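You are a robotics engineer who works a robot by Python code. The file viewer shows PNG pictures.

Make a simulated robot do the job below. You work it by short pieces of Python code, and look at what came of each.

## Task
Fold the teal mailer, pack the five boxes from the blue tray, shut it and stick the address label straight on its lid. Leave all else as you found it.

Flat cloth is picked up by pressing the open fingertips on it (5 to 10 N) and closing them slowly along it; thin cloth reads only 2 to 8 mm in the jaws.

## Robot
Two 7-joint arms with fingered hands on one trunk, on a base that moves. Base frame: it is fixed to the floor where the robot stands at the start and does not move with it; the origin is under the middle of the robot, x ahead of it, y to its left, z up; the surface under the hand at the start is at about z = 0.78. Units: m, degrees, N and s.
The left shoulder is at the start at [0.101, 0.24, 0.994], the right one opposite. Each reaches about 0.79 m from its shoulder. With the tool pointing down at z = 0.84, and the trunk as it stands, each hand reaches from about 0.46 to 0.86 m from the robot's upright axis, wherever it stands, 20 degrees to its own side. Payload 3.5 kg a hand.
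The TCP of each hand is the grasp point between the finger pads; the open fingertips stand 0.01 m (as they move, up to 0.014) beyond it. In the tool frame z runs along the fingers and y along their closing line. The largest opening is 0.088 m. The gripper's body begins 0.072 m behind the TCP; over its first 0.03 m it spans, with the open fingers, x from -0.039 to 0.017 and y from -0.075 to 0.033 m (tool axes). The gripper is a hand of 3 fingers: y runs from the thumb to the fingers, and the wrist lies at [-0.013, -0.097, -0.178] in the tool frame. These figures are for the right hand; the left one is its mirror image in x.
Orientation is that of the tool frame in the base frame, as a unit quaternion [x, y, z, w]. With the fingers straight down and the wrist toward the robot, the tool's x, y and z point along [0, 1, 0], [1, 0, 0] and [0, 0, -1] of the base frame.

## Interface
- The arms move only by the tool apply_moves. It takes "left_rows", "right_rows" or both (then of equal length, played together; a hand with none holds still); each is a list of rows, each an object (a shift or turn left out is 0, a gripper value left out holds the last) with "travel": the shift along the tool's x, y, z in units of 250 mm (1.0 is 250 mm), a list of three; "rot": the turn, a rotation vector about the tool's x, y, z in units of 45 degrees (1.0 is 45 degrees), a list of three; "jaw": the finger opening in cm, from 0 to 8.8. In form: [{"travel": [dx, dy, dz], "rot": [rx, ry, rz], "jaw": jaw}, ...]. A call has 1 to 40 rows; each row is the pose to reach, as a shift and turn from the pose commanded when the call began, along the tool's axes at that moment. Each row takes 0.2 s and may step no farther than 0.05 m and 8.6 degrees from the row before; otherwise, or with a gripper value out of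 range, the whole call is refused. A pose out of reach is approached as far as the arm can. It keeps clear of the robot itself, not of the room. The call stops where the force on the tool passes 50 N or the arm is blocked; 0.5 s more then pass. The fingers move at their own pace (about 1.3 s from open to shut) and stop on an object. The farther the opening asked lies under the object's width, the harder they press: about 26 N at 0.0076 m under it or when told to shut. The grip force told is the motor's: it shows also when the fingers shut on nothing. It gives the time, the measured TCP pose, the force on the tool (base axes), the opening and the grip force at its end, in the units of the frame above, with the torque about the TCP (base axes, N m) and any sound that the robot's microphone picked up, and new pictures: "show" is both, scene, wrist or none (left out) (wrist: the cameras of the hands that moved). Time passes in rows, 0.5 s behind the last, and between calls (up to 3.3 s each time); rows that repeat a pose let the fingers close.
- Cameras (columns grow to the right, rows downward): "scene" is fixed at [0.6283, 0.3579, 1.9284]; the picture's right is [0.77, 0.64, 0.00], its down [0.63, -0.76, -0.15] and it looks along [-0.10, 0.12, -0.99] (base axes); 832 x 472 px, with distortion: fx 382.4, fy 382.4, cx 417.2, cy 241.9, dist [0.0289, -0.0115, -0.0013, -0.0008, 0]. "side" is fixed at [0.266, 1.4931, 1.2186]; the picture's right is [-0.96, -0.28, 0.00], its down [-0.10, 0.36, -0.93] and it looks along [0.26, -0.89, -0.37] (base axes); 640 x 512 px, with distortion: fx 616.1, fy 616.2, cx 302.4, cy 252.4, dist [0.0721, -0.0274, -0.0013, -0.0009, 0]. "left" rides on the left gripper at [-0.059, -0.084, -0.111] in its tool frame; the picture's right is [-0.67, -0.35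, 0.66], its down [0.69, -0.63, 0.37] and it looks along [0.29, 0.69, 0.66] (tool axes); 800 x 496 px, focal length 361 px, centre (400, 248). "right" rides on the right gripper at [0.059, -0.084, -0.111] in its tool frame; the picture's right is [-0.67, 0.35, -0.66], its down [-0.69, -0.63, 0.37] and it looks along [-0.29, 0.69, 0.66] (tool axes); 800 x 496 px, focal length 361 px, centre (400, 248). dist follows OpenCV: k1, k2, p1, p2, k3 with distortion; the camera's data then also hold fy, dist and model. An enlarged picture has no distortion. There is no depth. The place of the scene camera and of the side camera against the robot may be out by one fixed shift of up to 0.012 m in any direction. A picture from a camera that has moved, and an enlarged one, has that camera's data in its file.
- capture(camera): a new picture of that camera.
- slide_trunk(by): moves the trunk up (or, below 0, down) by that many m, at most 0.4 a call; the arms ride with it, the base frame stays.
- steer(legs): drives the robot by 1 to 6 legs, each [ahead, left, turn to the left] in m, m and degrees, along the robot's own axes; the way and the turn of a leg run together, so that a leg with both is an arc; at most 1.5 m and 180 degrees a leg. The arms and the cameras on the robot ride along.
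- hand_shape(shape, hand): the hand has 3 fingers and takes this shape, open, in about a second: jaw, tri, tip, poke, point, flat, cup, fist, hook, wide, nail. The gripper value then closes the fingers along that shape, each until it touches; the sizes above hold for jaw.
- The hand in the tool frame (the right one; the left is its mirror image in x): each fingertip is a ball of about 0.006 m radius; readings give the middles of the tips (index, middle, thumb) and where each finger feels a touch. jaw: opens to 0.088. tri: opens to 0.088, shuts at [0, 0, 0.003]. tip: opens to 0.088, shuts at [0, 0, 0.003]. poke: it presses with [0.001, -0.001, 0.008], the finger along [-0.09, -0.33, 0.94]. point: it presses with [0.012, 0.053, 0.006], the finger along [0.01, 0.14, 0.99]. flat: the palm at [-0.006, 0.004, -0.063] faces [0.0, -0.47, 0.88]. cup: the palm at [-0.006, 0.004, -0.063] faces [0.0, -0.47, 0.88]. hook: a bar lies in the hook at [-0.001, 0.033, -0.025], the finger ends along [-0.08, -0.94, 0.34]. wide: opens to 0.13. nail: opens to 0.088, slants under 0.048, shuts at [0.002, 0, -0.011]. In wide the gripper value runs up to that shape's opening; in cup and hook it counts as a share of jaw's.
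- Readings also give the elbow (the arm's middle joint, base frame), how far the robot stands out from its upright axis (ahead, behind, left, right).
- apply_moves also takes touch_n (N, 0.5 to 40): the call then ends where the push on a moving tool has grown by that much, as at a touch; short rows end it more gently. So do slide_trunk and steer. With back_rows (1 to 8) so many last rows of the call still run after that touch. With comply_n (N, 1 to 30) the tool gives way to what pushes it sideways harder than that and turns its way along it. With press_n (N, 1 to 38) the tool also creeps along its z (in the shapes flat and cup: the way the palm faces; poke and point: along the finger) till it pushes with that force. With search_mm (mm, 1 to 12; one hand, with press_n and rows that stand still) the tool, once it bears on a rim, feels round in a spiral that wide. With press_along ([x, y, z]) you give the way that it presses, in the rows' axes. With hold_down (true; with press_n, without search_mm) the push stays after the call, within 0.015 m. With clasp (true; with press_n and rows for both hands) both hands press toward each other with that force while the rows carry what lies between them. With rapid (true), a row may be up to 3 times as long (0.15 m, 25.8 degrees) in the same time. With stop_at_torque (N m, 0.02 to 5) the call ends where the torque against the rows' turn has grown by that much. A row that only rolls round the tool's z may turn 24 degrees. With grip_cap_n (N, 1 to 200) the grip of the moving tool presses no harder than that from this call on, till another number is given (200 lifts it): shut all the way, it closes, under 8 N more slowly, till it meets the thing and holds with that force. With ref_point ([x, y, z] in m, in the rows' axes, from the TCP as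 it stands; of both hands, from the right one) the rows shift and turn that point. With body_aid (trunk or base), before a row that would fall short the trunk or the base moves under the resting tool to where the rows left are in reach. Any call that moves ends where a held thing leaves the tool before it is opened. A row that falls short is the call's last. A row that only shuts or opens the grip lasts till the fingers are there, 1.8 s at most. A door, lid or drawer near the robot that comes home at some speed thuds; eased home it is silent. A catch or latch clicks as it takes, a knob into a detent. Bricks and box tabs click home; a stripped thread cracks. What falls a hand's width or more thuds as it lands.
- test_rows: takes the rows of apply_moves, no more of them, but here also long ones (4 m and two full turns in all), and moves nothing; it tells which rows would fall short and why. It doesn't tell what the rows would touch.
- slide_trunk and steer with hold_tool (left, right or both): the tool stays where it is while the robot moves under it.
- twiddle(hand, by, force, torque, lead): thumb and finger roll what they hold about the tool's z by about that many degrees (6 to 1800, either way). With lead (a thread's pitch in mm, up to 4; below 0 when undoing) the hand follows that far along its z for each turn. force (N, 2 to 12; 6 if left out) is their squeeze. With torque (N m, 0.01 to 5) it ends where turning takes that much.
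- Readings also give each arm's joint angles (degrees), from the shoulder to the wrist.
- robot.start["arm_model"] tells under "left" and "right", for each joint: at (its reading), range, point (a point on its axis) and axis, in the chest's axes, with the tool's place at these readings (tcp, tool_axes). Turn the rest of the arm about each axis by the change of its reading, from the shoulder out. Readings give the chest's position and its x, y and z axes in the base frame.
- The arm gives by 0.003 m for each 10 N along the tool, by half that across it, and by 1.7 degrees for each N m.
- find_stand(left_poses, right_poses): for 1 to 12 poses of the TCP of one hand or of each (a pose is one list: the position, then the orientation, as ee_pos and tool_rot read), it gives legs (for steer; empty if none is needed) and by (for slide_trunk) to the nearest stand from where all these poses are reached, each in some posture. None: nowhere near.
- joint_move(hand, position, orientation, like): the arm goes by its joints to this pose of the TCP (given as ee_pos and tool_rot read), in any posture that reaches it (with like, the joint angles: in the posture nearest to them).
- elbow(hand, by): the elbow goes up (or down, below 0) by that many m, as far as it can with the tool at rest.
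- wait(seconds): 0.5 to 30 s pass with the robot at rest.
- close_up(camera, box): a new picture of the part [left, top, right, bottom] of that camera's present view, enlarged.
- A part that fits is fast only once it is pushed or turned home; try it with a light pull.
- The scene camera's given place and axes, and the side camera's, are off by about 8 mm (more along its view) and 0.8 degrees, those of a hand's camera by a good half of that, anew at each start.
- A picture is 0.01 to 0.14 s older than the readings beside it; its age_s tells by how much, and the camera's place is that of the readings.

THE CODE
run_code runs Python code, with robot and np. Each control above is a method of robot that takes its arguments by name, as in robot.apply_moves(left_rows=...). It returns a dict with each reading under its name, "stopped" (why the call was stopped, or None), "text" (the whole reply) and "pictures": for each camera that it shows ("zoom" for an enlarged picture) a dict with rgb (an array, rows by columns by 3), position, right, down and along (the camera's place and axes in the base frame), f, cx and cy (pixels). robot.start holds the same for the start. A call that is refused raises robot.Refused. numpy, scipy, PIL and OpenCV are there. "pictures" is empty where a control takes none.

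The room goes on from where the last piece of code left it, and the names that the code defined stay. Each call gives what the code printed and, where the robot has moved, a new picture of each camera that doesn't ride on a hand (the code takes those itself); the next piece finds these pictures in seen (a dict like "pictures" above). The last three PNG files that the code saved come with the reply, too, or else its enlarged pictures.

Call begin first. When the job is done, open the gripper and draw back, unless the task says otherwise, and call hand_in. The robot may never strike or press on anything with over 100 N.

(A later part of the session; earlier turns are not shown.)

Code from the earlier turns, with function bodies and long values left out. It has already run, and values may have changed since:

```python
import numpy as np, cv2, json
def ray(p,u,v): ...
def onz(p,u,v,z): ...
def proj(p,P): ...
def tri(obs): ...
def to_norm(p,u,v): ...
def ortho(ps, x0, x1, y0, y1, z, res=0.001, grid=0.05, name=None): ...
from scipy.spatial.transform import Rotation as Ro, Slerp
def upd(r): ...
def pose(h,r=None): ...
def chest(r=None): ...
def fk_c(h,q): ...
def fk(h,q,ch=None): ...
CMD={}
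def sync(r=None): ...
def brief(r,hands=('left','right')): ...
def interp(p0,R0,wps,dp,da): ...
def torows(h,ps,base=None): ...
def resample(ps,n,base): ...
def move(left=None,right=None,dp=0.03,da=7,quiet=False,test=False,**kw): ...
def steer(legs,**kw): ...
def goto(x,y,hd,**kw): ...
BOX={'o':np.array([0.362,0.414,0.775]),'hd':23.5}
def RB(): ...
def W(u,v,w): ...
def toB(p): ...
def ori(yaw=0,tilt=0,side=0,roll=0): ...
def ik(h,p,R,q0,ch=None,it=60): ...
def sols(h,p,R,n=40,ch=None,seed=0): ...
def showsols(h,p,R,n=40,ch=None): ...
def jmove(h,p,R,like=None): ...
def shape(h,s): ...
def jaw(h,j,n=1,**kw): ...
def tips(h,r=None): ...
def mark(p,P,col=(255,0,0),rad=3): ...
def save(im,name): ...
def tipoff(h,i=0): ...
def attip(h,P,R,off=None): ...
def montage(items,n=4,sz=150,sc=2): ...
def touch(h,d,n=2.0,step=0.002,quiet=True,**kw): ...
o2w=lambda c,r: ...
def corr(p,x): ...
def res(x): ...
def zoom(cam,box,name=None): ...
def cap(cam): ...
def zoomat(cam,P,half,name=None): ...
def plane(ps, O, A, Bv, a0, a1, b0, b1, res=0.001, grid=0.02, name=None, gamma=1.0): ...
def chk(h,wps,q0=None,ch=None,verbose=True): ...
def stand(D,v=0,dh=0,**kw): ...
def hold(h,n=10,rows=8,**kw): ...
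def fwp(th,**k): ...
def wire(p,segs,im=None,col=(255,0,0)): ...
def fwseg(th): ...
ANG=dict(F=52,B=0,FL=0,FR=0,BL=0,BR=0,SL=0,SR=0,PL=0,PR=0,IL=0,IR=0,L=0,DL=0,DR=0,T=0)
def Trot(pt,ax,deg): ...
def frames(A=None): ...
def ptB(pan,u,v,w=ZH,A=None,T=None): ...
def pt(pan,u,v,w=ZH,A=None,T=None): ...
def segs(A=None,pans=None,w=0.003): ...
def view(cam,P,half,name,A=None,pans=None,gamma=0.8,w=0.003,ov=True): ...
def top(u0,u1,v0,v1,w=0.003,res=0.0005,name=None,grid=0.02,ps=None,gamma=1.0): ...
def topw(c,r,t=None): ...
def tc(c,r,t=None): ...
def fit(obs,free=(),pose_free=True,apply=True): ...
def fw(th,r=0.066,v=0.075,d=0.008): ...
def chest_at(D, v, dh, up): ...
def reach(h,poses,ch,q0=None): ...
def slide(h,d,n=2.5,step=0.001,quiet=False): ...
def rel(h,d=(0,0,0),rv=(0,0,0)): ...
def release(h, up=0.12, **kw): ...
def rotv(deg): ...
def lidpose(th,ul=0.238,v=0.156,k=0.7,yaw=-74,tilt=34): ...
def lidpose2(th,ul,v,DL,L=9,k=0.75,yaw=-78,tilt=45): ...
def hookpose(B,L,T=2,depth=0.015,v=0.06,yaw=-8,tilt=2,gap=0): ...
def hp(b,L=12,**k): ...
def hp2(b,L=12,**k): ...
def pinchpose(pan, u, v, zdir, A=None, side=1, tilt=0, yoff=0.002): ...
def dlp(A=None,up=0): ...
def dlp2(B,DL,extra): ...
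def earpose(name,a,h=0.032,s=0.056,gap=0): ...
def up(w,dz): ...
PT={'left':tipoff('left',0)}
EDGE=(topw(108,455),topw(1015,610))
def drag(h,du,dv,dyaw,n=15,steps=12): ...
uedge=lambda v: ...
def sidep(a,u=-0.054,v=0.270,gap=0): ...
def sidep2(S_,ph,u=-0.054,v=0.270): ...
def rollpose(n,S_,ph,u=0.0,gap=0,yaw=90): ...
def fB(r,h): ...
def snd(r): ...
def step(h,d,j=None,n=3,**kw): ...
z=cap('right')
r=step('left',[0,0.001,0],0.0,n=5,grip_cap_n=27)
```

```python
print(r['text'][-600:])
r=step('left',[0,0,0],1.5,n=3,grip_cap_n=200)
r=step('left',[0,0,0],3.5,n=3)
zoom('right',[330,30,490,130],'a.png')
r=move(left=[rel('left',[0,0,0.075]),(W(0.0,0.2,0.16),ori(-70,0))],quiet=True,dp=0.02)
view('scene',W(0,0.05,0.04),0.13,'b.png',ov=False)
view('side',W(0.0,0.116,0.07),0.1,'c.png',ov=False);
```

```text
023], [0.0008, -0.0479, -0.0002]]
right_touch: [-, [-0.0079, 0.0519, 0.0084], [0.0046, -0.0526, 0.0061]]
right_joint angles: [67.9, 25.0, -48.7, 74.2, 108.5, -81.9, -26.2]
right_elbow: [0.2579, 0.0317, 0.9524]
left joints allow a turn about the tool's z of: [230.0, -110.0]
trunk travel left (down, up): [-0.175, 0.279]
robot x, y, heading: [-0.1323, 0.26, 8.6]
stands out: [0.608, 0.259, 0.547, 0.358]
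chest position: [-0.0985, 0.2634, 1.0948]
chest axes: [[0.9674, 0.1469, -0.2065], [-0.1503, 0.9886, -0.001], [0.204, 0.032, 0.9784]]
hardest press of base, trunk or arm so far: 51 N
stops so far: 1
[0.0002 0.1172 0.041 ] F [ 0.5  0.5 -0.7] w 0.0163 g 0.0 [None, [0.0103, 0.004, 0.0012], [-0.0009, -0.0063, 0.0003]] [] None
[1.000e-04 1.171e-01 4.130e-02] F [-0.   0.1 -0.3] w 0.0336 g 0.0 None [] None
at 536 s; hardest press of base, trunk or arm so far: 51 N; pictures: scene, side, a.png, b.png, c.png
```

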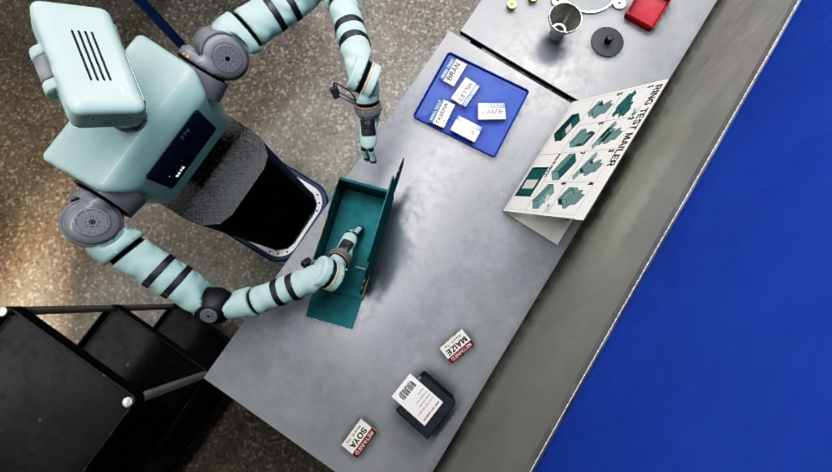

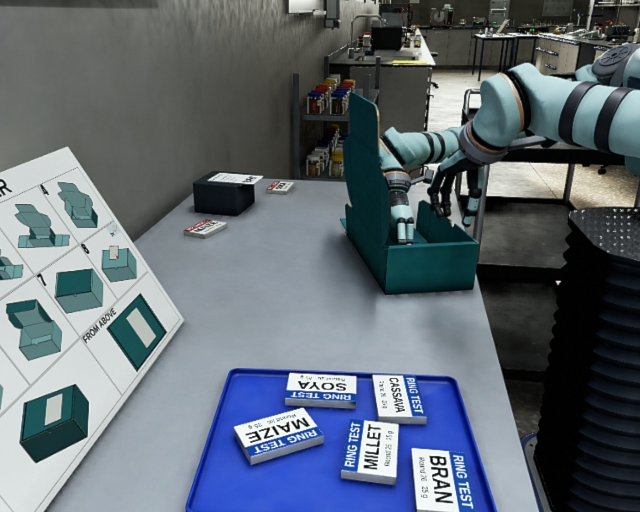

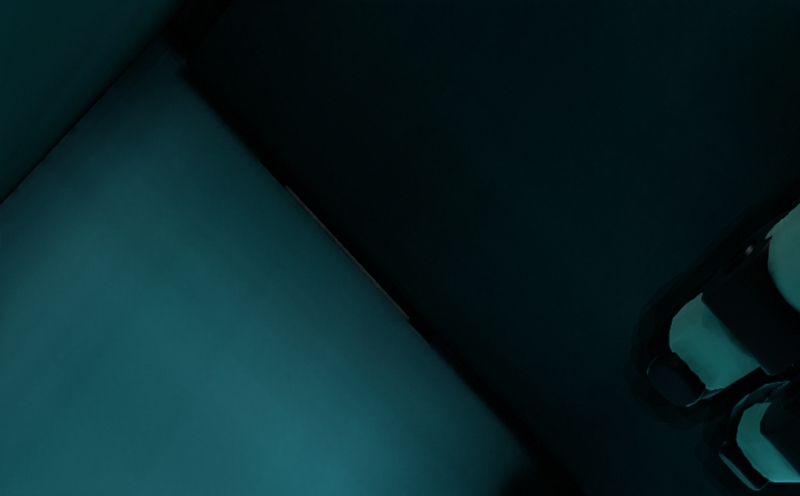

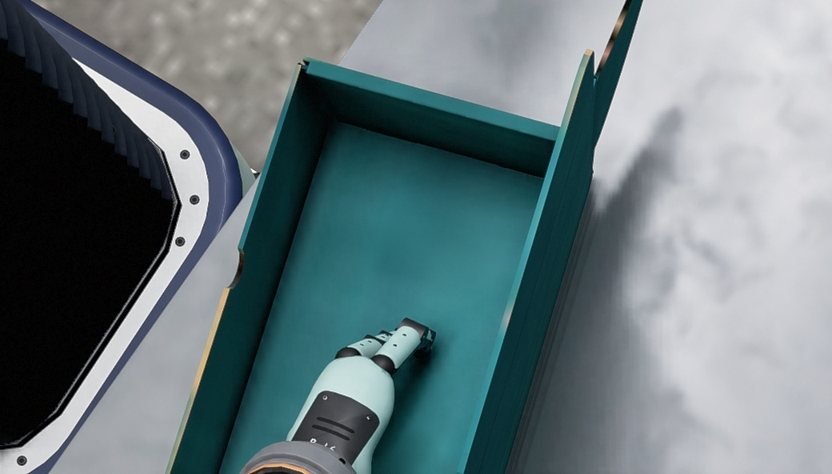

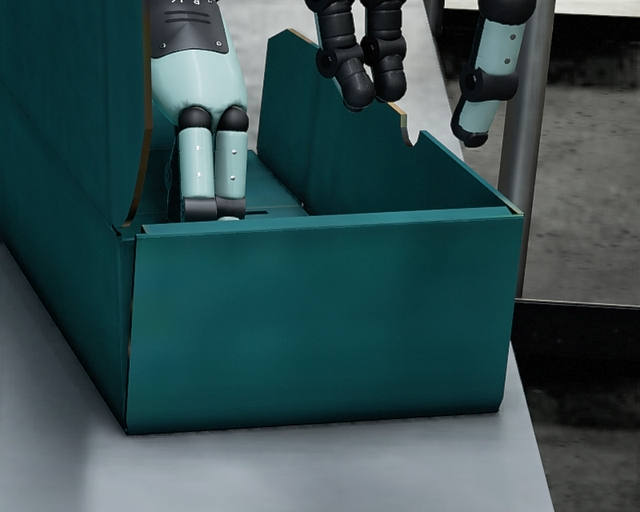

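```python
ANG.update(SL=90,PL=90,IL=90,FL=90,BL=90,B=87.5,L=-2)
release('right',0.13)
move(right=(W(-0.06,-0.33,0.17),ori(35,2)),quiet=True)
top(-0.2,0.16,-0.33,0.2,w=0.003,res=0.0005,name='a.png');
```

```text
!! off right [-0.0011  0.0008 -0.0087] 0.4
at 544 s; hardest press of base, trunk or arm so far: 51 N; pictures: scene, side, a.png
```

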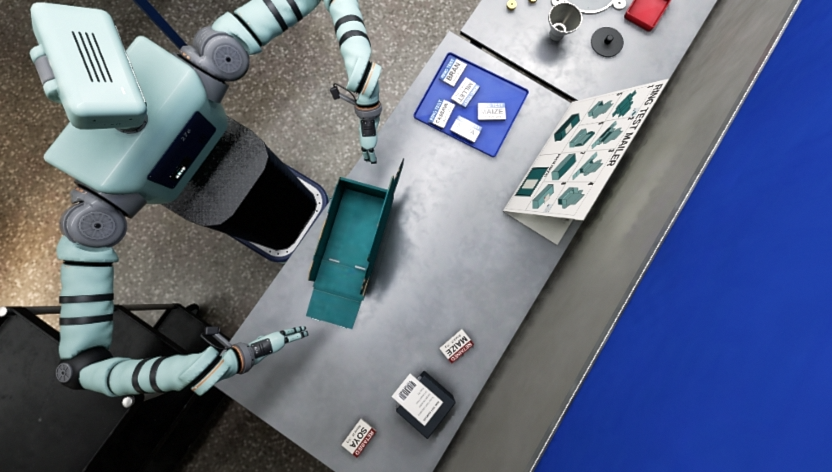

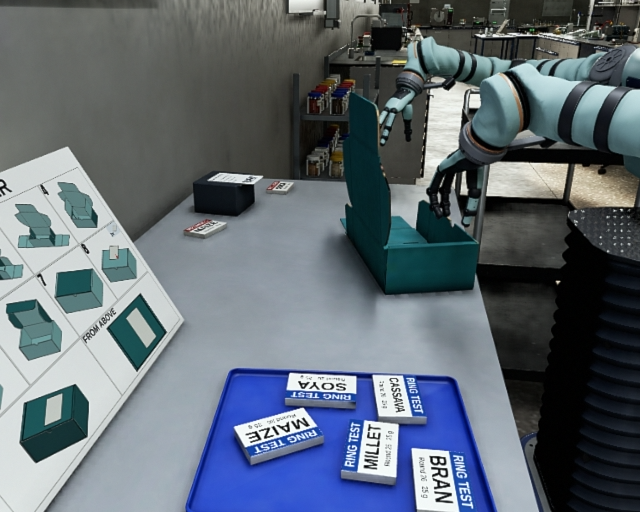

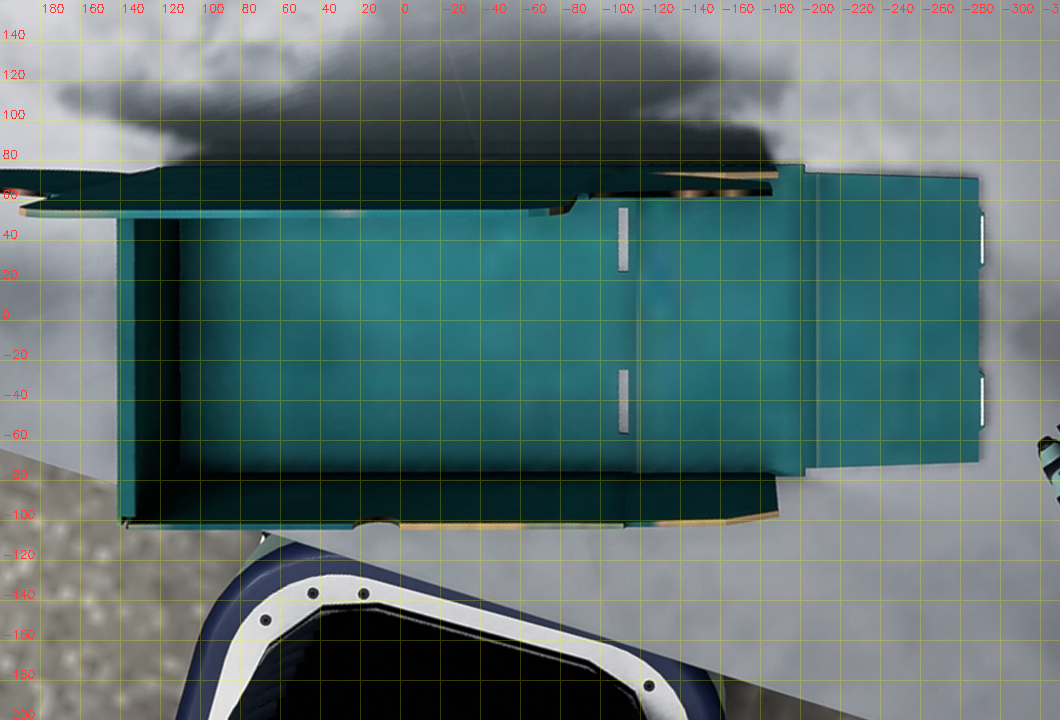

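```python
wp=[(W(-0.06,0.13,0.135),ori(-35,0),4.5),(W(-0.08,0.0,0.125),ori(0,0),4.5),(W(-0.08,0.0,0.052),ori(0,0),4.5)]
chk('left',wp)
move(left=wp,dp=0.02,quiet=True)
r=jaw('left',0,2,grip_cap_n=20); brief(r,('left',))
def carry(h,du,dv,dyaw,lift=0.002,dp=0.01):
    p,R=CMD[h]; o=BOX['o'].copy(); d=RB().apply([du,dv,0]); wp=[(p+[0,0,lift],R)]
    n=int(max(abs(dyaw)/3,np.linalg.norm(d)/dp,1))
    for f in np.linspace(0,1,n+1)[1:]:
        Q=Ro.from_euler('z',dyaw*f,degrees=True); wp.append((o+Q.apply(p-o)+d*f+[0,0,lift],Q*R))
    wp.append((wp[-1][0]-[0,0,lift],wp[-1][1]))
    r=move(**{h:wp}); BOX['o']=o+d; BOX['hd']+=dyaw; return r
r=carry('left',0,0,-35.5)
r=jaw('left',4.5,3,grip_cap_n=200)
move(left=[rel('left',[0,0,0.075]),(W(-0.09,0.2,0.16),ori(-30,0),8.8)],quiet=True)
top(-0.2,0.16,-0.33,0.2,w=0.003,res=0.0005,name='a.png');
```

```text
left [41, 58, -18, 141, 91, -115, 84] elbow [-0.16  0.45  0.18] err 0
   left [85, 40, -66, 127, 108, -146, 169] elbow [-0.06  0.28  0.28] err 0
   left [70, 35, -67, 124, 89, -145, 161] elbow [-0.09  0.28  0.2 ] err 0
left margin 3 err 0
left: p=[0.2942, 0.3735, 0.8309] F=[0.2, 1.4, -0.4] w=0.0 g=20.4 q=[84.0, 38.2, -79.6, 123.9, 89.2, -130.5, 163.5]
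  > left_mean force: [0.11, -0.11, 0.08]
  > left_touch: [[-0.0047, 0.0002, 0.003], [0.0106, -0.0003, 0.0035], [-0.0007, -0.0035, 0.0026]]
  > right_mean force: [0.07, -0.11, -0.03]
  > left joints allow a turn about the tool's z of: [340.0, 0.0]
left: p=[0.2883, 0.4241, 0.8318] F=[-1.9, -0.6, 0.9] w=0.0 g=19.7 q=[69.8, 58.7, -68.9, 132.9, 63.9, -90.1, 100.2]
  > left_touch: [[-0.0052, 0.0007, 0.0025], [0.0092, -0.0009, 0.0026], [0.0005, -0.0023, 0.0022]]
  > left joints allow a turn about the tool's z of: [310.0, -40.0]
at 559 s; hardest press of base, trunk or arm so far: 51 N; pictures: scene, side, a.png
```

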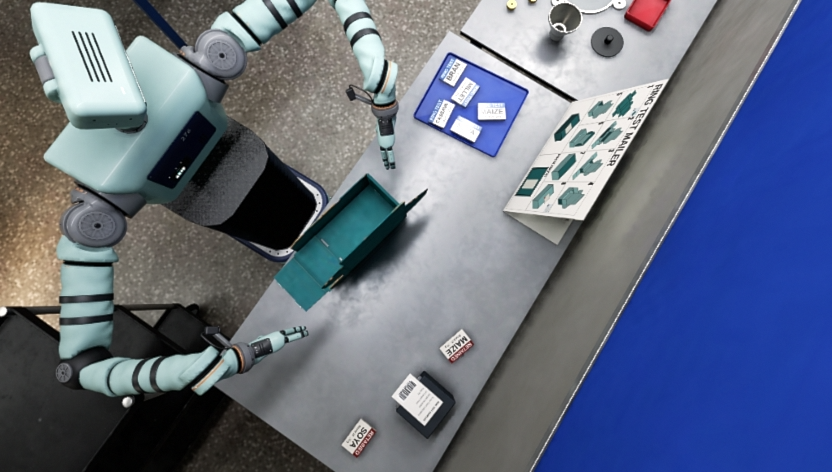

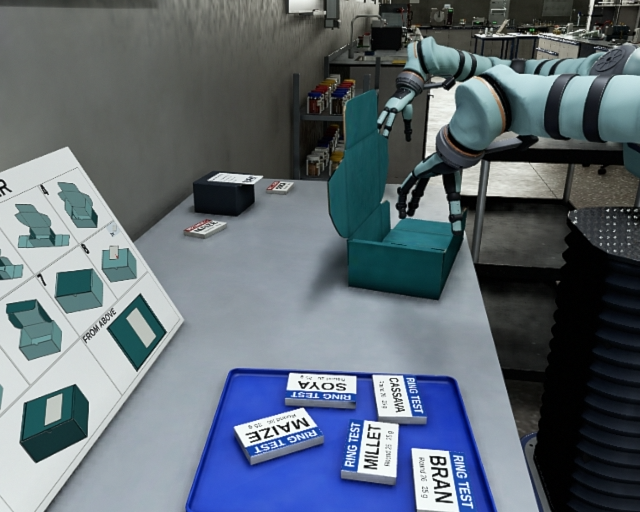

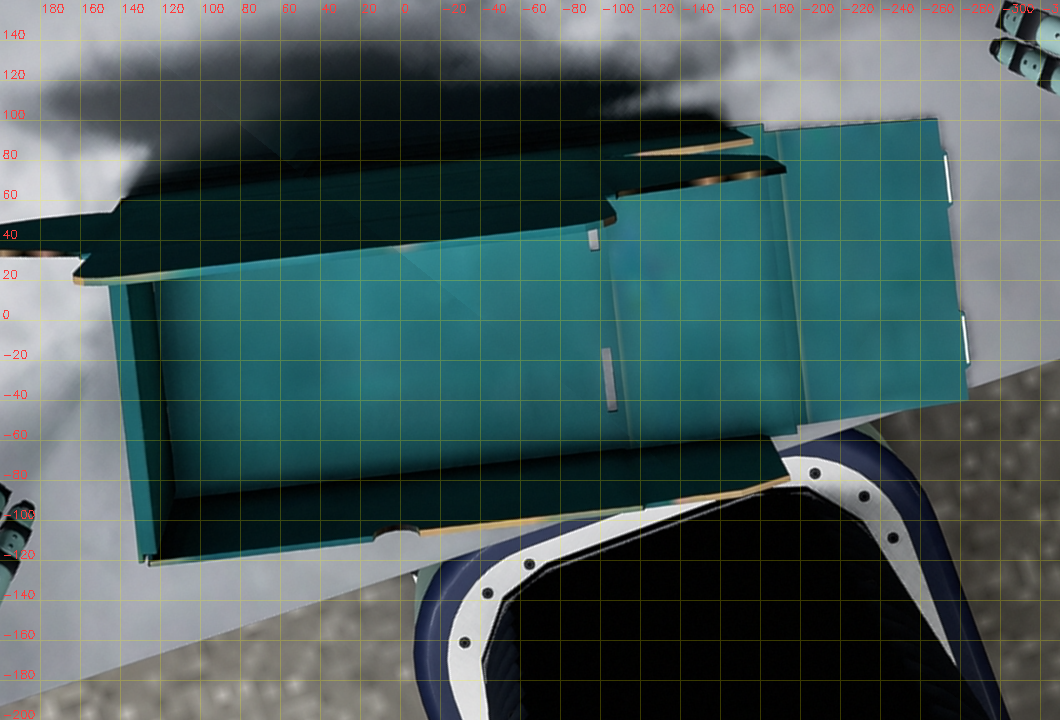

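```python
fit([(tc(937,119),'IR',(71,-290)),(tc(968,400),'IR',(-71,-290)),(tc(609,380),'base',(-40.5,-112.3)),(tc(149,565),'F',(-159.5,116,1.5)),(tc(644,509),'F',(-159.5,-116,1.5)),(tc(785,173),'DR',(277,-181,1.5))],free=['F','L'])
wp=[(W(-0.08,0.0,0.125),ori(0,0),4.5),(W(-0.08,0.0,0.052),ori(0,0),4.5)]
move(left=wp,dp=0.02,quiet=True)
r=jaw('left',0,2,grip_cap_n=25)
r=carry('left',-0.002,0,-12)
r=jaw('left',4.5,3,grip_cap_n=200)
move(left=[rel('left',[0,0,0.075]),(W(-0.09,0.2,0.16),ori(-30,0),8.8)],quiet=True)
top(-0.2,0.16,-0.33,0.2,w=0.003,res=0.0005,name='a.png');
```

```text
shift [ 0.  11.4  6.4] hd -4.92 {'F': np.float64(87.8), 'L': np.float64(-2.0)} res [-0.2  0.6 -1.   0.4 -0.3  0.4  0.7 -0.6  0.2 -0.3  0.6 -0.6]
left: p=[0.2877, 0.4424, 0.8317] F=[0.7, 0.0, -0.6] w=0.0001 g=24.7 q=[69.3, 64.8, -69.4, 133.3, 62.3, -79.2, 89.2]
  > left_touch: [[-0.006, 0.0018, 0.003], [0.0071, 0.0022, 0.0033], [-0.0001, -0.001, 0.0016]]
  > left joints allow a turn about the tool's z of: [300.0, -50.0]
at 573 s; hardest press of base, trunk or arm so far: 51 N; pictures: scene, side, a.png
```

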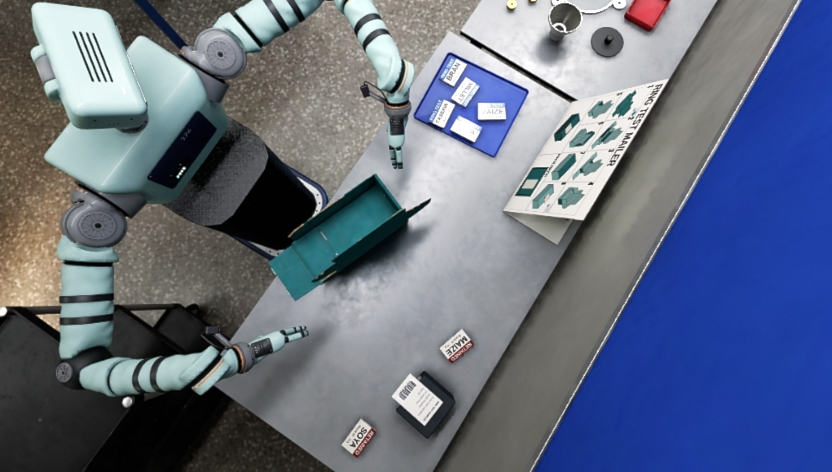

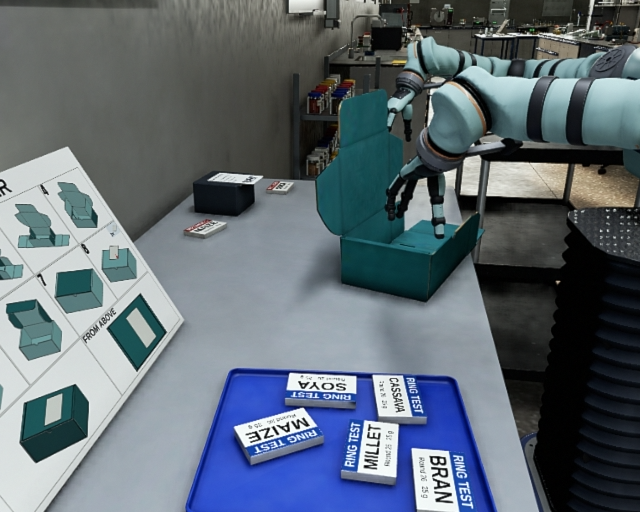

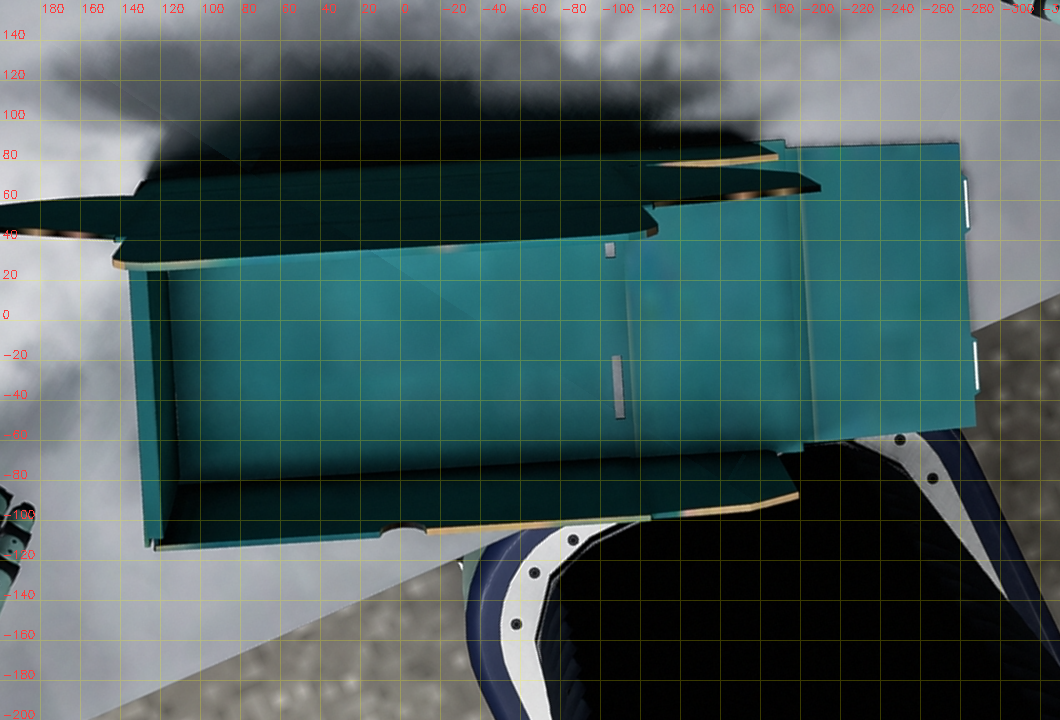

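```python
fit([(tc(959,143),'IR',(71,-290)),(tc(975,426),'IR',(-71,-290)),(tc(618,387),'base',(-40.5,-112.3)),(tc(155,549),'F',(-159.5,116,1.5)),(tc(651,518),'F',(-159.5,-116,1.5)),(tc(821,188),'DR',(277,-181,1.5))],free=['F','L'])
e0_,e1_=toB(EDGE[0]),toB(EDGE[1]); print(uedge(-0.29),uedge(-0.27),uedge(-0.119))
move(right=(W(-0.02,-0.33,0.16),ori(45,5)),quiet=True)
p=W(-0.45,-0.03,0); print(p)
r=goto(-0.145,0.47,0,hold_tool='both'); brief(r)
print(toB([*r['robot x, y, heading'][:2],0.78]))
```

```text
shift [1.8 4.7 3.4] hd -13.5 {'F': np.float64(87.6), 'L': np.float64(-2.4)} res [-0.6  0.5 -1.1  0.6 -0.3  0.4  1.1 -0.4 -0.1 -0.3  1.1 -0.8]
-0.02417537773495751 -0.03156570917886989 -0.08736271158040829
!! off right [ 0.036  -0.0074  0.0027] 5.3
[-0.07876528  0.50198596  0.78      ]
[-0.1444, 0.4667, -0.1] None
left: p=[0.3358, 0.6359, 0.9401] F=[1.1, -0.1, -0.5] w=0.0878 g=0.0 q=[78.2, 80.1, -60.3, 123.6, 99.6, -61.7, 35.4]
right: p=[0.3058, 0.1018, 0.9415] F=[0.0, 0.2, 0.5] w=0.0828 g=0.1 q=[3.5, 84.9, 16.4, 117.0, 115.4, -68.9, 7.1]
[-0.50558619 -0.07963055  0.        ]
at 581 s; hardest press of base, trunk or arm so far: 51 N; pictures: scene, side
```

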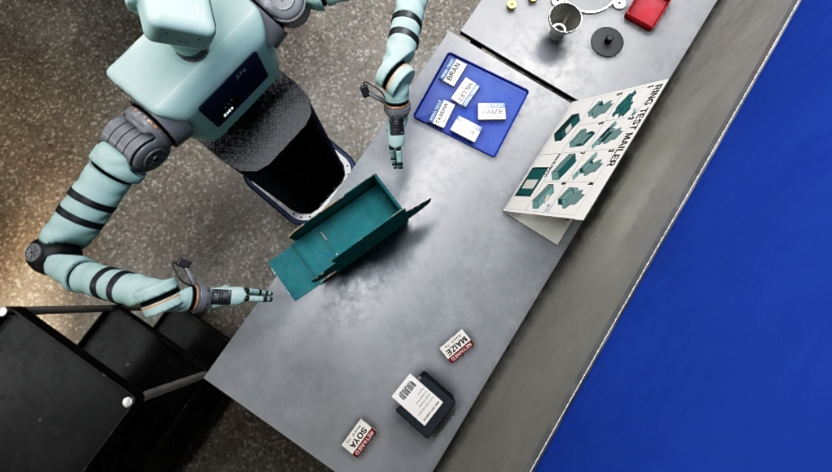

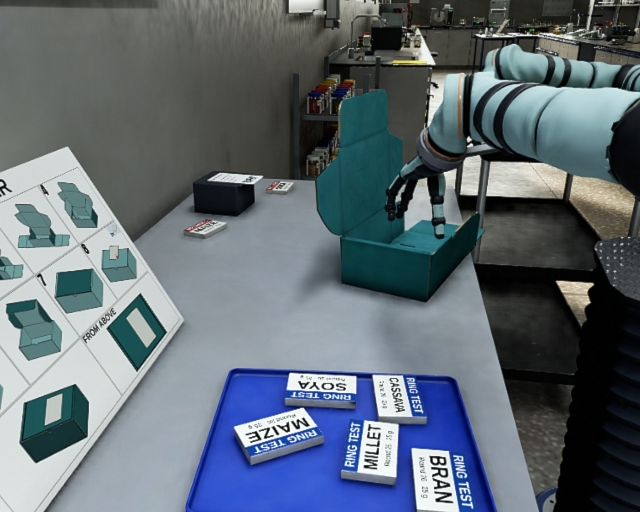

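```python
wl=[(W(-0.01,0.12,0.14),ori(-70,2)),(W(-0.004,0.04,0.125),ori(-82,2)),(W(-0.004,0.04,0.025),ori(-82,2))]
chk('left',wl); move(left=wl,dp=0.02,quiet=True); r=touch('left',[0,0,-0.02],3.0,0.002); r=hold('left',15)
shape('right','point'); r=upd(robot.wait(seconds=1.5)); PT['right']=tipoff('right',0); print(PT)
def earpose(name,a,h=0.032,s=0.056,gap=0):
    sg=1 if name[1]=='L' else -1; fr=name[0]=='F'; hand='left' if sg>0 else 'right'
    P=pt(name,(-1 if fr else 1)*(0.077+h),sg*(0.116+s),-0.0065-gap,A={name:a,name[0]:89})
    if fr: R=ori(-sg*np.interp(a,[0,90,135],[65,75,95]),15)
    else: R=ori(-sg*np.interp(a,[0,90,135],[88,85,75]),np.interp(a,[0,60],[0,12]))
    return attip(hand,P,R,PT[hand])
s0=earpose('BR',0,gap=0.012)
pre=[(s0[0]+RB().apply([0,-0.06,0.06]),s0[1]),(s0[0]+RB().apply([0,-0.05,0.0]),s0[1]),s0]
arc=[earpose('BR',a) for a in list(range(0,131,5))+[133,133]]
chk('right',pre+arc[::7]); t=move(right=pre+arc,test=True)
view('scene',W(0.0,-0.1,0.03),0.13,'c.png');
```

```text
left [80, 55, -59, 95, 124, -71, -13] elbow [-0.27  0.39  0.29] err 0
   left [84, 42, -61, 87, 125, -75, -19] elbow [-0.22  0.33  0.28] err 0
   left [74, 37, -63, 82, 117, -68, -28] elbow [-0.23  0.32  0.22] err 0
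left margin 26 err 0
left: p=[0.372, 0.4645, 0.7917] F=[1.4, 2.8, 14.3] w=0.0859 g=0.0 q=[71.4, 35.2, -61.3, 81.0, 114.3, -67.7, -28.9]
  > left_mean force: [1.16, 1.83, 12.99]
  > left_still pressing with: 15
  > left_touch: [-, [0.0073, 0.0519, 0.0101], [-0.0012, -0.0525, 0.004]]
  > right_mean force: [0.1, -0.19, 0.17]
  > left joints allow a turn about the tool's z of: [80.0, -140.0]
{'left': array([-0.0105,  0.0489,  0.0021]), 'right': array([ 0.0114,  0.0529, -0.0001])}
   right [50, 64, -23, 77, 132, -98, -31] elbow [-0.15 -0.48  0.23] err 0
   right [47, 59, -24, 75, 125, -93, -37] elbow [-0.15 -0.47  0.2 ] err 0
   right [50, 55, -27, 77, 120, -91, -32] elbow [-0.14 -0.45  0.19] err 0
   right [48, 56, -26, 81, 120, -89, -30] elbow [-0.15 -0.46  0.19] err 0
   right [38, 58, -21, 90, 121, -82, -32] elbow [-0.18 -0.48  0.17] err 0
   right [32, 56, -19, 97, 118, -76, -32] elbow [-0.2  -0.49  0.16] err 0
   right [33, 54, -21, 102, 108, -70, -23] elbow [-0.2  -0.48  0.15] err 0
   right [34, 52, -24, 105, 98, -66, -12] elbow [-0.19 -0.47  0.14] err 0
right margin 32 err 0
every row is in reach
right fingertips at the last pose, as now bent (base frame): [[0.377, 0.339, 0.815], [0.362, 0.271, 0.85], [0.359, 0.314, 0.832]]
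at 592 s; hardest press of base, trunk or arm so far: 51 N; pictures: scene, side, c.png
```

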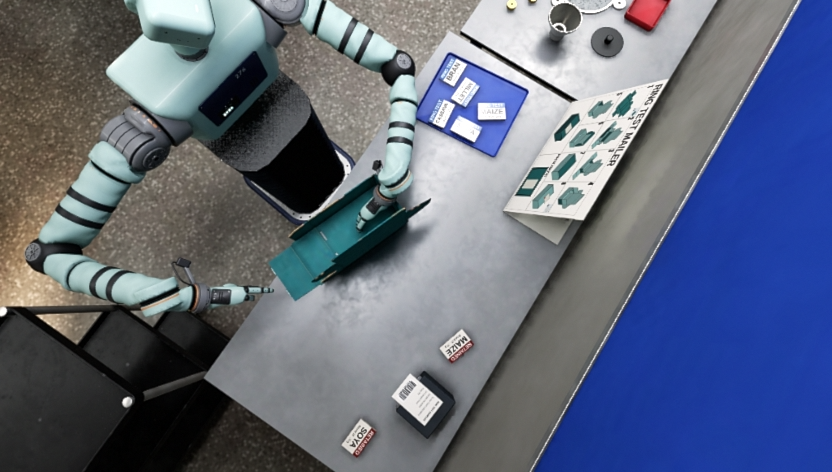

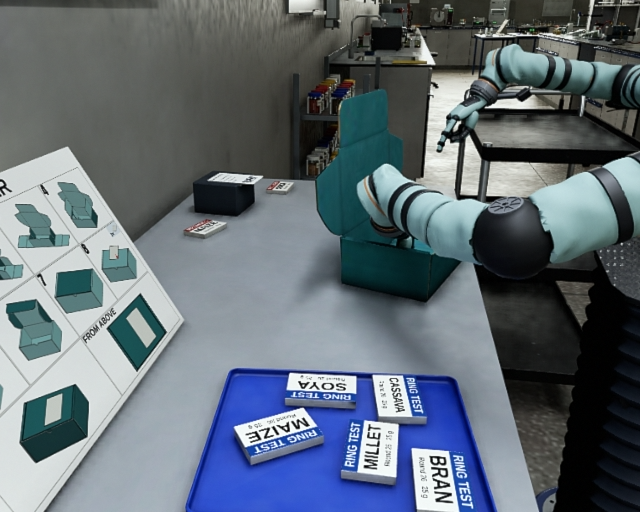

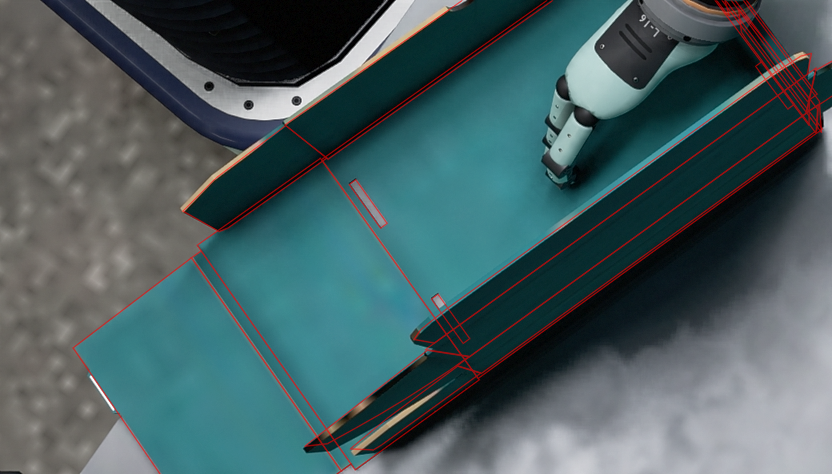

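```python
arc=[earpose('BR',a) for a in list(range(0,136,5))+[137,137]]
move(right=pre,dp=0.02,quiet=True)
r=move(right=arc,dp=0.006); view('scene',W(0.03,-0.13,0.03),0.1,'a.png',A={'BR':135})
r=move(right=[earpose('BR',a) for a in range(120,69,-10)],dp=0.01,quiet=True)
ANG['BR']=92
w=earpose('BR',70); move(right=[(w[0]+RB().apply([-0.03,-0.075,0.02]),w[1]),attip('right',W(-0.02,-0.235,0.06),ori(65,15),PT['right'])],quiet=True)
view('scene',W(0.0,-0.13,0.03),0.12,'b.png')
s0=earpose('FR',0,gap=0.016)
pre=[(s0[0]+RB().apply([0.02,-0.065,0.025]),s0[1]),(s0[0]+RB().apply([-0.015,-0.05,0.0]),s0[1]),s0]
arc=[earpose('FR',a) for a in list(range(0,136,5))+[137,137]]
chk('right',pre+arc[::7]); t=move(right=pre+arc,test=True)
```

```text
right: p=[0.3633, 0.2905, 0.8044] F=[-0.5, -1.3, -0.6] w=0.0 g=0.0 q=[33.1, 49.7, -21.1, 105.6, 96.4, -68.4, -10.9]
  > left_still pressing with: 15
  > left_touch: [-, [0.0075, 0.0535, 0.0098], [0.0006, -0.0547, 0.0033]]
  > right_touch: [[0.009, 0.0596, 0.0037], -, -]
  > right joints allow a turn about the tool's z of: [140.0, -230.0]
   right [-16, 62, 14, 130, 106, -57, -22] elbow [-0.38 -0.58  0.19] err 0
   right [-21, 57, 10, 135, 97, -55, -22] elbow [-0.41 -0.57  0.17] err 0
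   right [-9, 56, 0, 136, 85, -56, -7] elbow [-0.37 -0.55  0.15] err 0
   right [-5, 57, -1, 133, 86, -57, -8] elbow [-0.35 -0.55  0.14] err 0
   right [4, 58, -5, 125, 95, -58, -14] elbow [-0.31 -0.54  0.15] err 0
   right [14, 57, -11, 119, 98, -62, -16] elbow [-0.27 -0.53  0.14] err 0
   right [24, 54, -17, 112, 105, -67, -22] elbow [-0.23 -0.5   0.13] err 0
   right [33, 50, -23, 104, 115, -76, -30] elbow [-0.2  -0.47  0.13] err 0
right margin 8 err 0
every row is in reach
right fingertips at the last pose, as now bent (base frame): [[0.315, 0.357, 0.815], [0.324, 0.286, 0.846], [0.306, 0.326, 0.83]]
at 606 s; hardest press of base, trunk or arm so far: 51 N; pictures: scene, side, a.png, b.png
```

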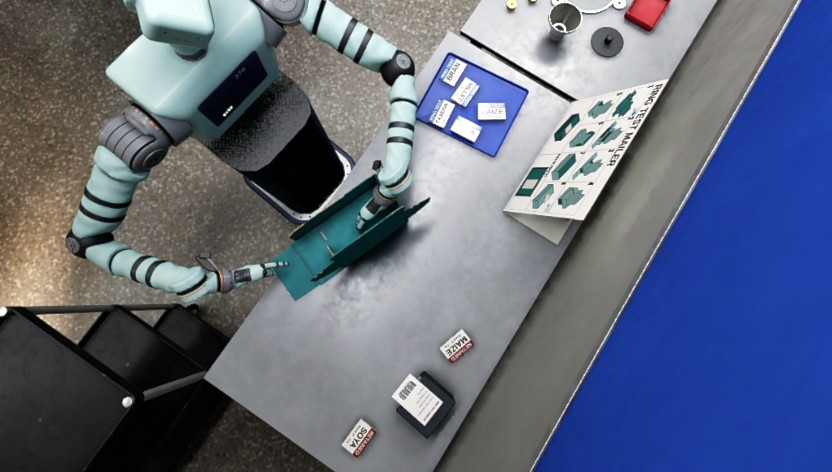

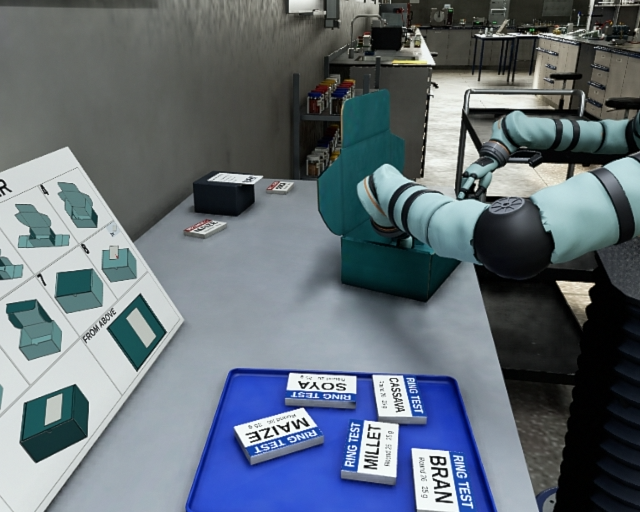

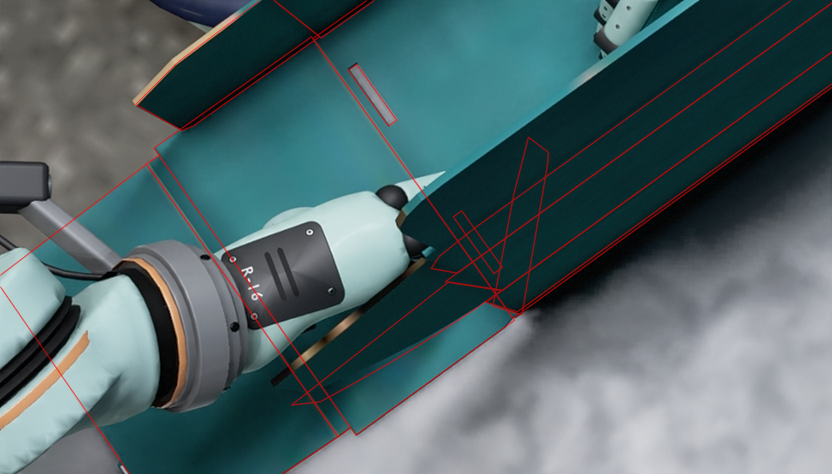

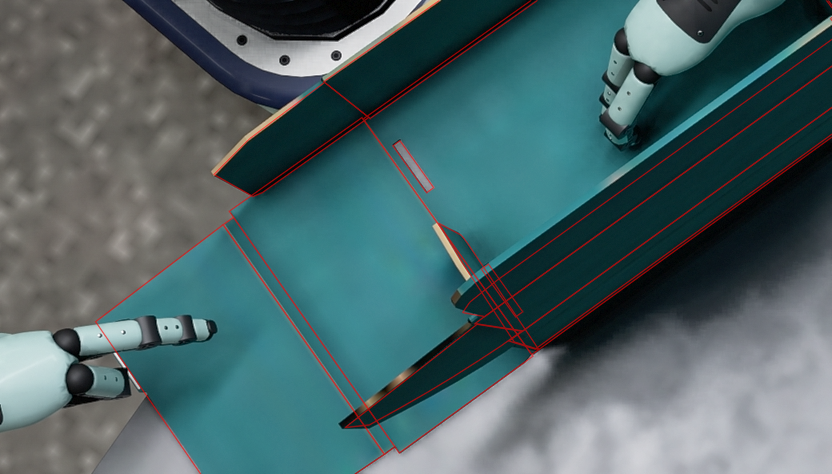

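```python
r=upd(robot.wait(seconds=0.5)); brief(r)
print(BOX,{k:round(float(v),1) for k,v in ANG.items()})
for h in ('left','right'): print(h,(CMD[h][0]-pose(h)[0]).round(4),r[h+'_shape'])
print(len(pre),len(arc),toB(pre[0][0]).round(3))
view('scene',W(0.0,-0.13,0.03),0.12,'b.png');
```

```text
left: p=[0.3718, 0.4644, 0.7903] F=[0.4, 0.7, 15.1] w=0.0858 g=0.0 q=[70.9, 35.1, -61.0, 81.0, 114.5, -67.4, -29.6]
right: p=[0.2686, 0.1551, 0.8277] F=[-1.1, -0.5, 0.1] w=0.0804 g=0.0 q=[-3.1, 64.3, 7.7, 119.9, 109.5, -59.3, -22.0]
  > left_mean force: [0.23, 1.5, 15.49]
  > left_still pressing with: 15
  > left_touch: [-, [0.0068, 0.0521, 0.0097], [0.0001, -0.0551, 0.0024]]
  > right_mean force: [0.02, -0.26, -0.2]
{'o': array([0.36580807, 0.42612729, 0.78      ]), 'hd': np.float64(-13.497339445241856)} {'F': 87.6, 'B': 87.5, 'FL': 90.0, 'FR': 0.0, 'BL': 90.0, 'BR': 92.0, 'SL': 90.0, 'SR': 0.0, 'PL': 90.0, 'PR': 0.0, 'IL': 90.0, 'IR': 0.0, 'L': -2.4, 'DL': -4.1, 'DR': 0.0, 'T': 0.0}
left [0.0002 0.0001 0.0014] jaw
right [ 0.      0.0001 -0.0015] point
3 30 [-0.093 -0.288  0.044]
at 607 s; hardest press of base, trunk or arm so far: 51 N; pictures: scene, side, b.png
```

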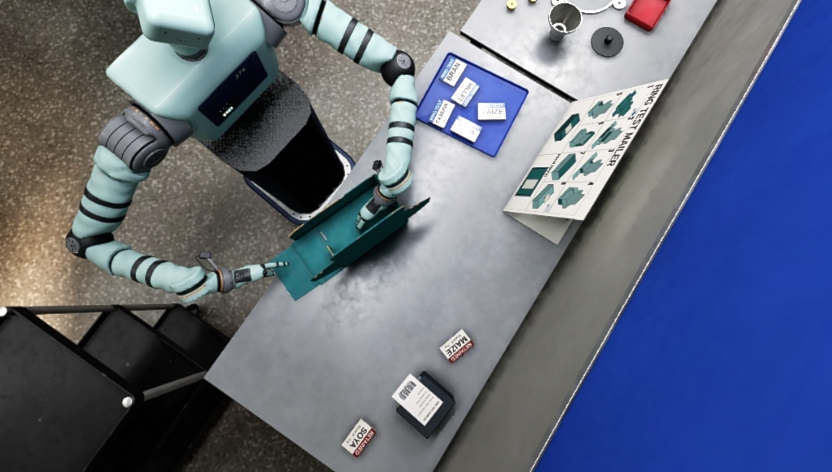

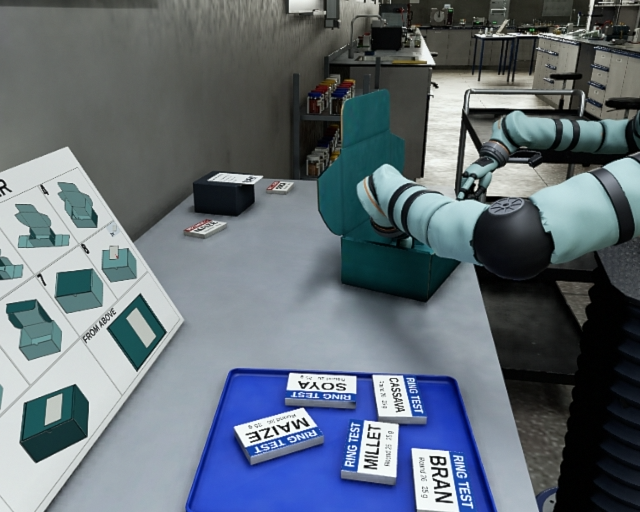

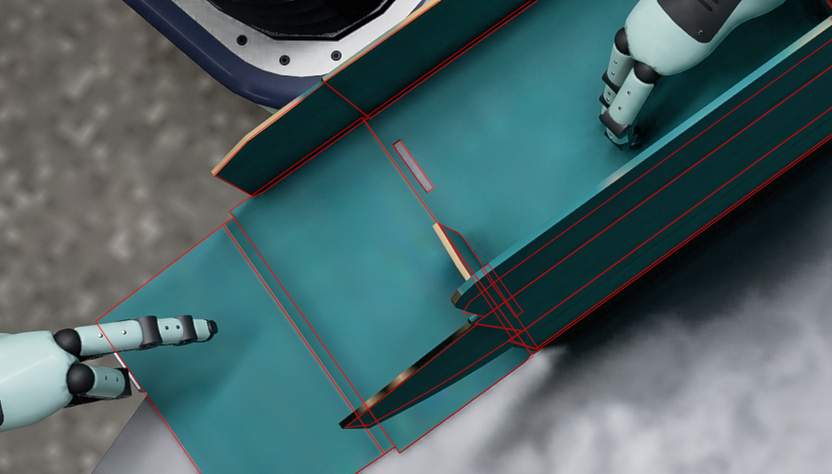

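```python
move(right=pre,dp=0.02,quiet=True)
r=move(right=arc,dp=0.006); view('scene',W(-0.03,-0.13,0.03),0.1,'a.png',A={'FR':135})
r=move(right=[earpose('FR',a) for a in range(120,69,-10)],dp=0.01,quiet=True)
ANG['FR']=92
w=earpose('FR',70); move(right=[(w[0]+RB().apply([0.0,-0.05,0.03]),w[1]),(W(-0.06,-0.36,0.10),ori(50,15))],quiet=True)
shape('right','flat'); r=upd(robot.wait(seconds=1.8)); offR=tipoff('right',1); print(r['right_fingertips'])
view('scene',W(0.0,-0.13,0.03),0.12,'b.png')
def sidepR(a,u=-0.052,v=-0.270,gap=0):
    P=pt('IR',u,v,-0.0075-gap,A={'SR':a,'PR':min(a,3),'IR':min(a,3)})
    return attip('right',P,ori(np.interp(a,[0,60],[48,72]),np.interp(a,[0,30,90],[30,30,15])),offR)
pre=[attip('right',W(-0.11,-0.31,0.06),ori(48,28),offR),attip('right',W(-0.10,-0.30,-0.016),ori(48,30),offR),sidepR(0,gap=0.009)]
arc=[sidepR(a) for a in range(0,82,3)]
def sidep2R(S_,ph,u=-0.05,v=-0.270):
    P=pt('IR',u,v,-0.0075,A={'SR':S_,'PR':ph*0.8,'IR':ph*0.2})
    return attip('right',P,ori(72,np.interp(ph,[6,90],[16,-10])),offR)
arc2=[sidep2R(85,8),sidep2R(89,10)]+[sidep2R(90,p) for p in range(15,71,5)]
chk('right',pre+arc[::6]+arc2[::4]); t=move(right=pre+arc+arc2,test=True)
```

```text
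right: p=[0.3182, 0.3044, 0.7999] F=[0.6, -0.7, -0.7] w=0.0002 g=0.1 q=[32.2, 50.4, -22.1, 105.2, 115.0, -76.0, -29.7]
  > left_still pressing with: 15
  > left_touch: [-, [0.0068, 0.0533, 0.0094], [-0.0013, -0.0561, 0.0025]]
  > right_touch: [[0.0162, 0.0578, 0.0051], -, -]
  > right joints allow a turn about the tool's z of: [140.0, -220.0]
[[0.01, 0.0804, -0.0212], [-0.0076, 0.0889, -0.016], [0.035, 0.0466, -0.0397]]
   right [-38, 28, 29, 130, 117, -59, -51] elbow [-0.55 -0.49  0.14] err 0
   right [-30, 21, 22, 116, 116, -61, -65] elbow [-0.54 -0.45  0.09] err 0
   right [-22, 23, 17, 115, 107, -56, -57] elbow [-0.49 -0.45  0.07] err 0
   right [-23, 24, 17, 116, 106, -56, -55] elbow [-0.5  -0.46  0.07] err 0
   right [-22, 33, 20, 121, 113, -61, -48] elbow [-0.47 -0.5   0.09] err 0
   right [-19, 43, 21, 125, 117, -64, -40] elbow [-0.44 -0.53  0.12] err 0
   right [-12, 54, 19, 128, 118, -66, -29] elbow [-0.38 -0.56  0.15] err 0
   right [-4, 63, 13, 133, 113, -64, -15] elbow [-0.33 -0.57  0.17] err 0
   right [7, 69, 4, 136, 105, -63, 0] elbow [-0.29 -0.57  0.2 ] err 0
   right [21, 72, -8, 138, 99, -66, 14] elbow [-0.24 -0.55  0.21] err 0
   right [35, 72, -20, 137, 98, -74, 25] elbow [-0.2  -0.53  0.23] err 0
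   right [45, 69, -30, 136, 98, -82, 34] elbow [-0.17 -0.51  0.23] err 0
right margin 6 err 0
every row is in reach
right fingertips at the last pose, as now bent (base frame): [[0.284, 0.384, 0.904], [0.305, 0.381, 0.899], [0.246, 0.37, 0.925]]
at 624 s; hardest press of base, trunk or arm so far: 51 N; pictures: scene, side, a.png, b.png
```

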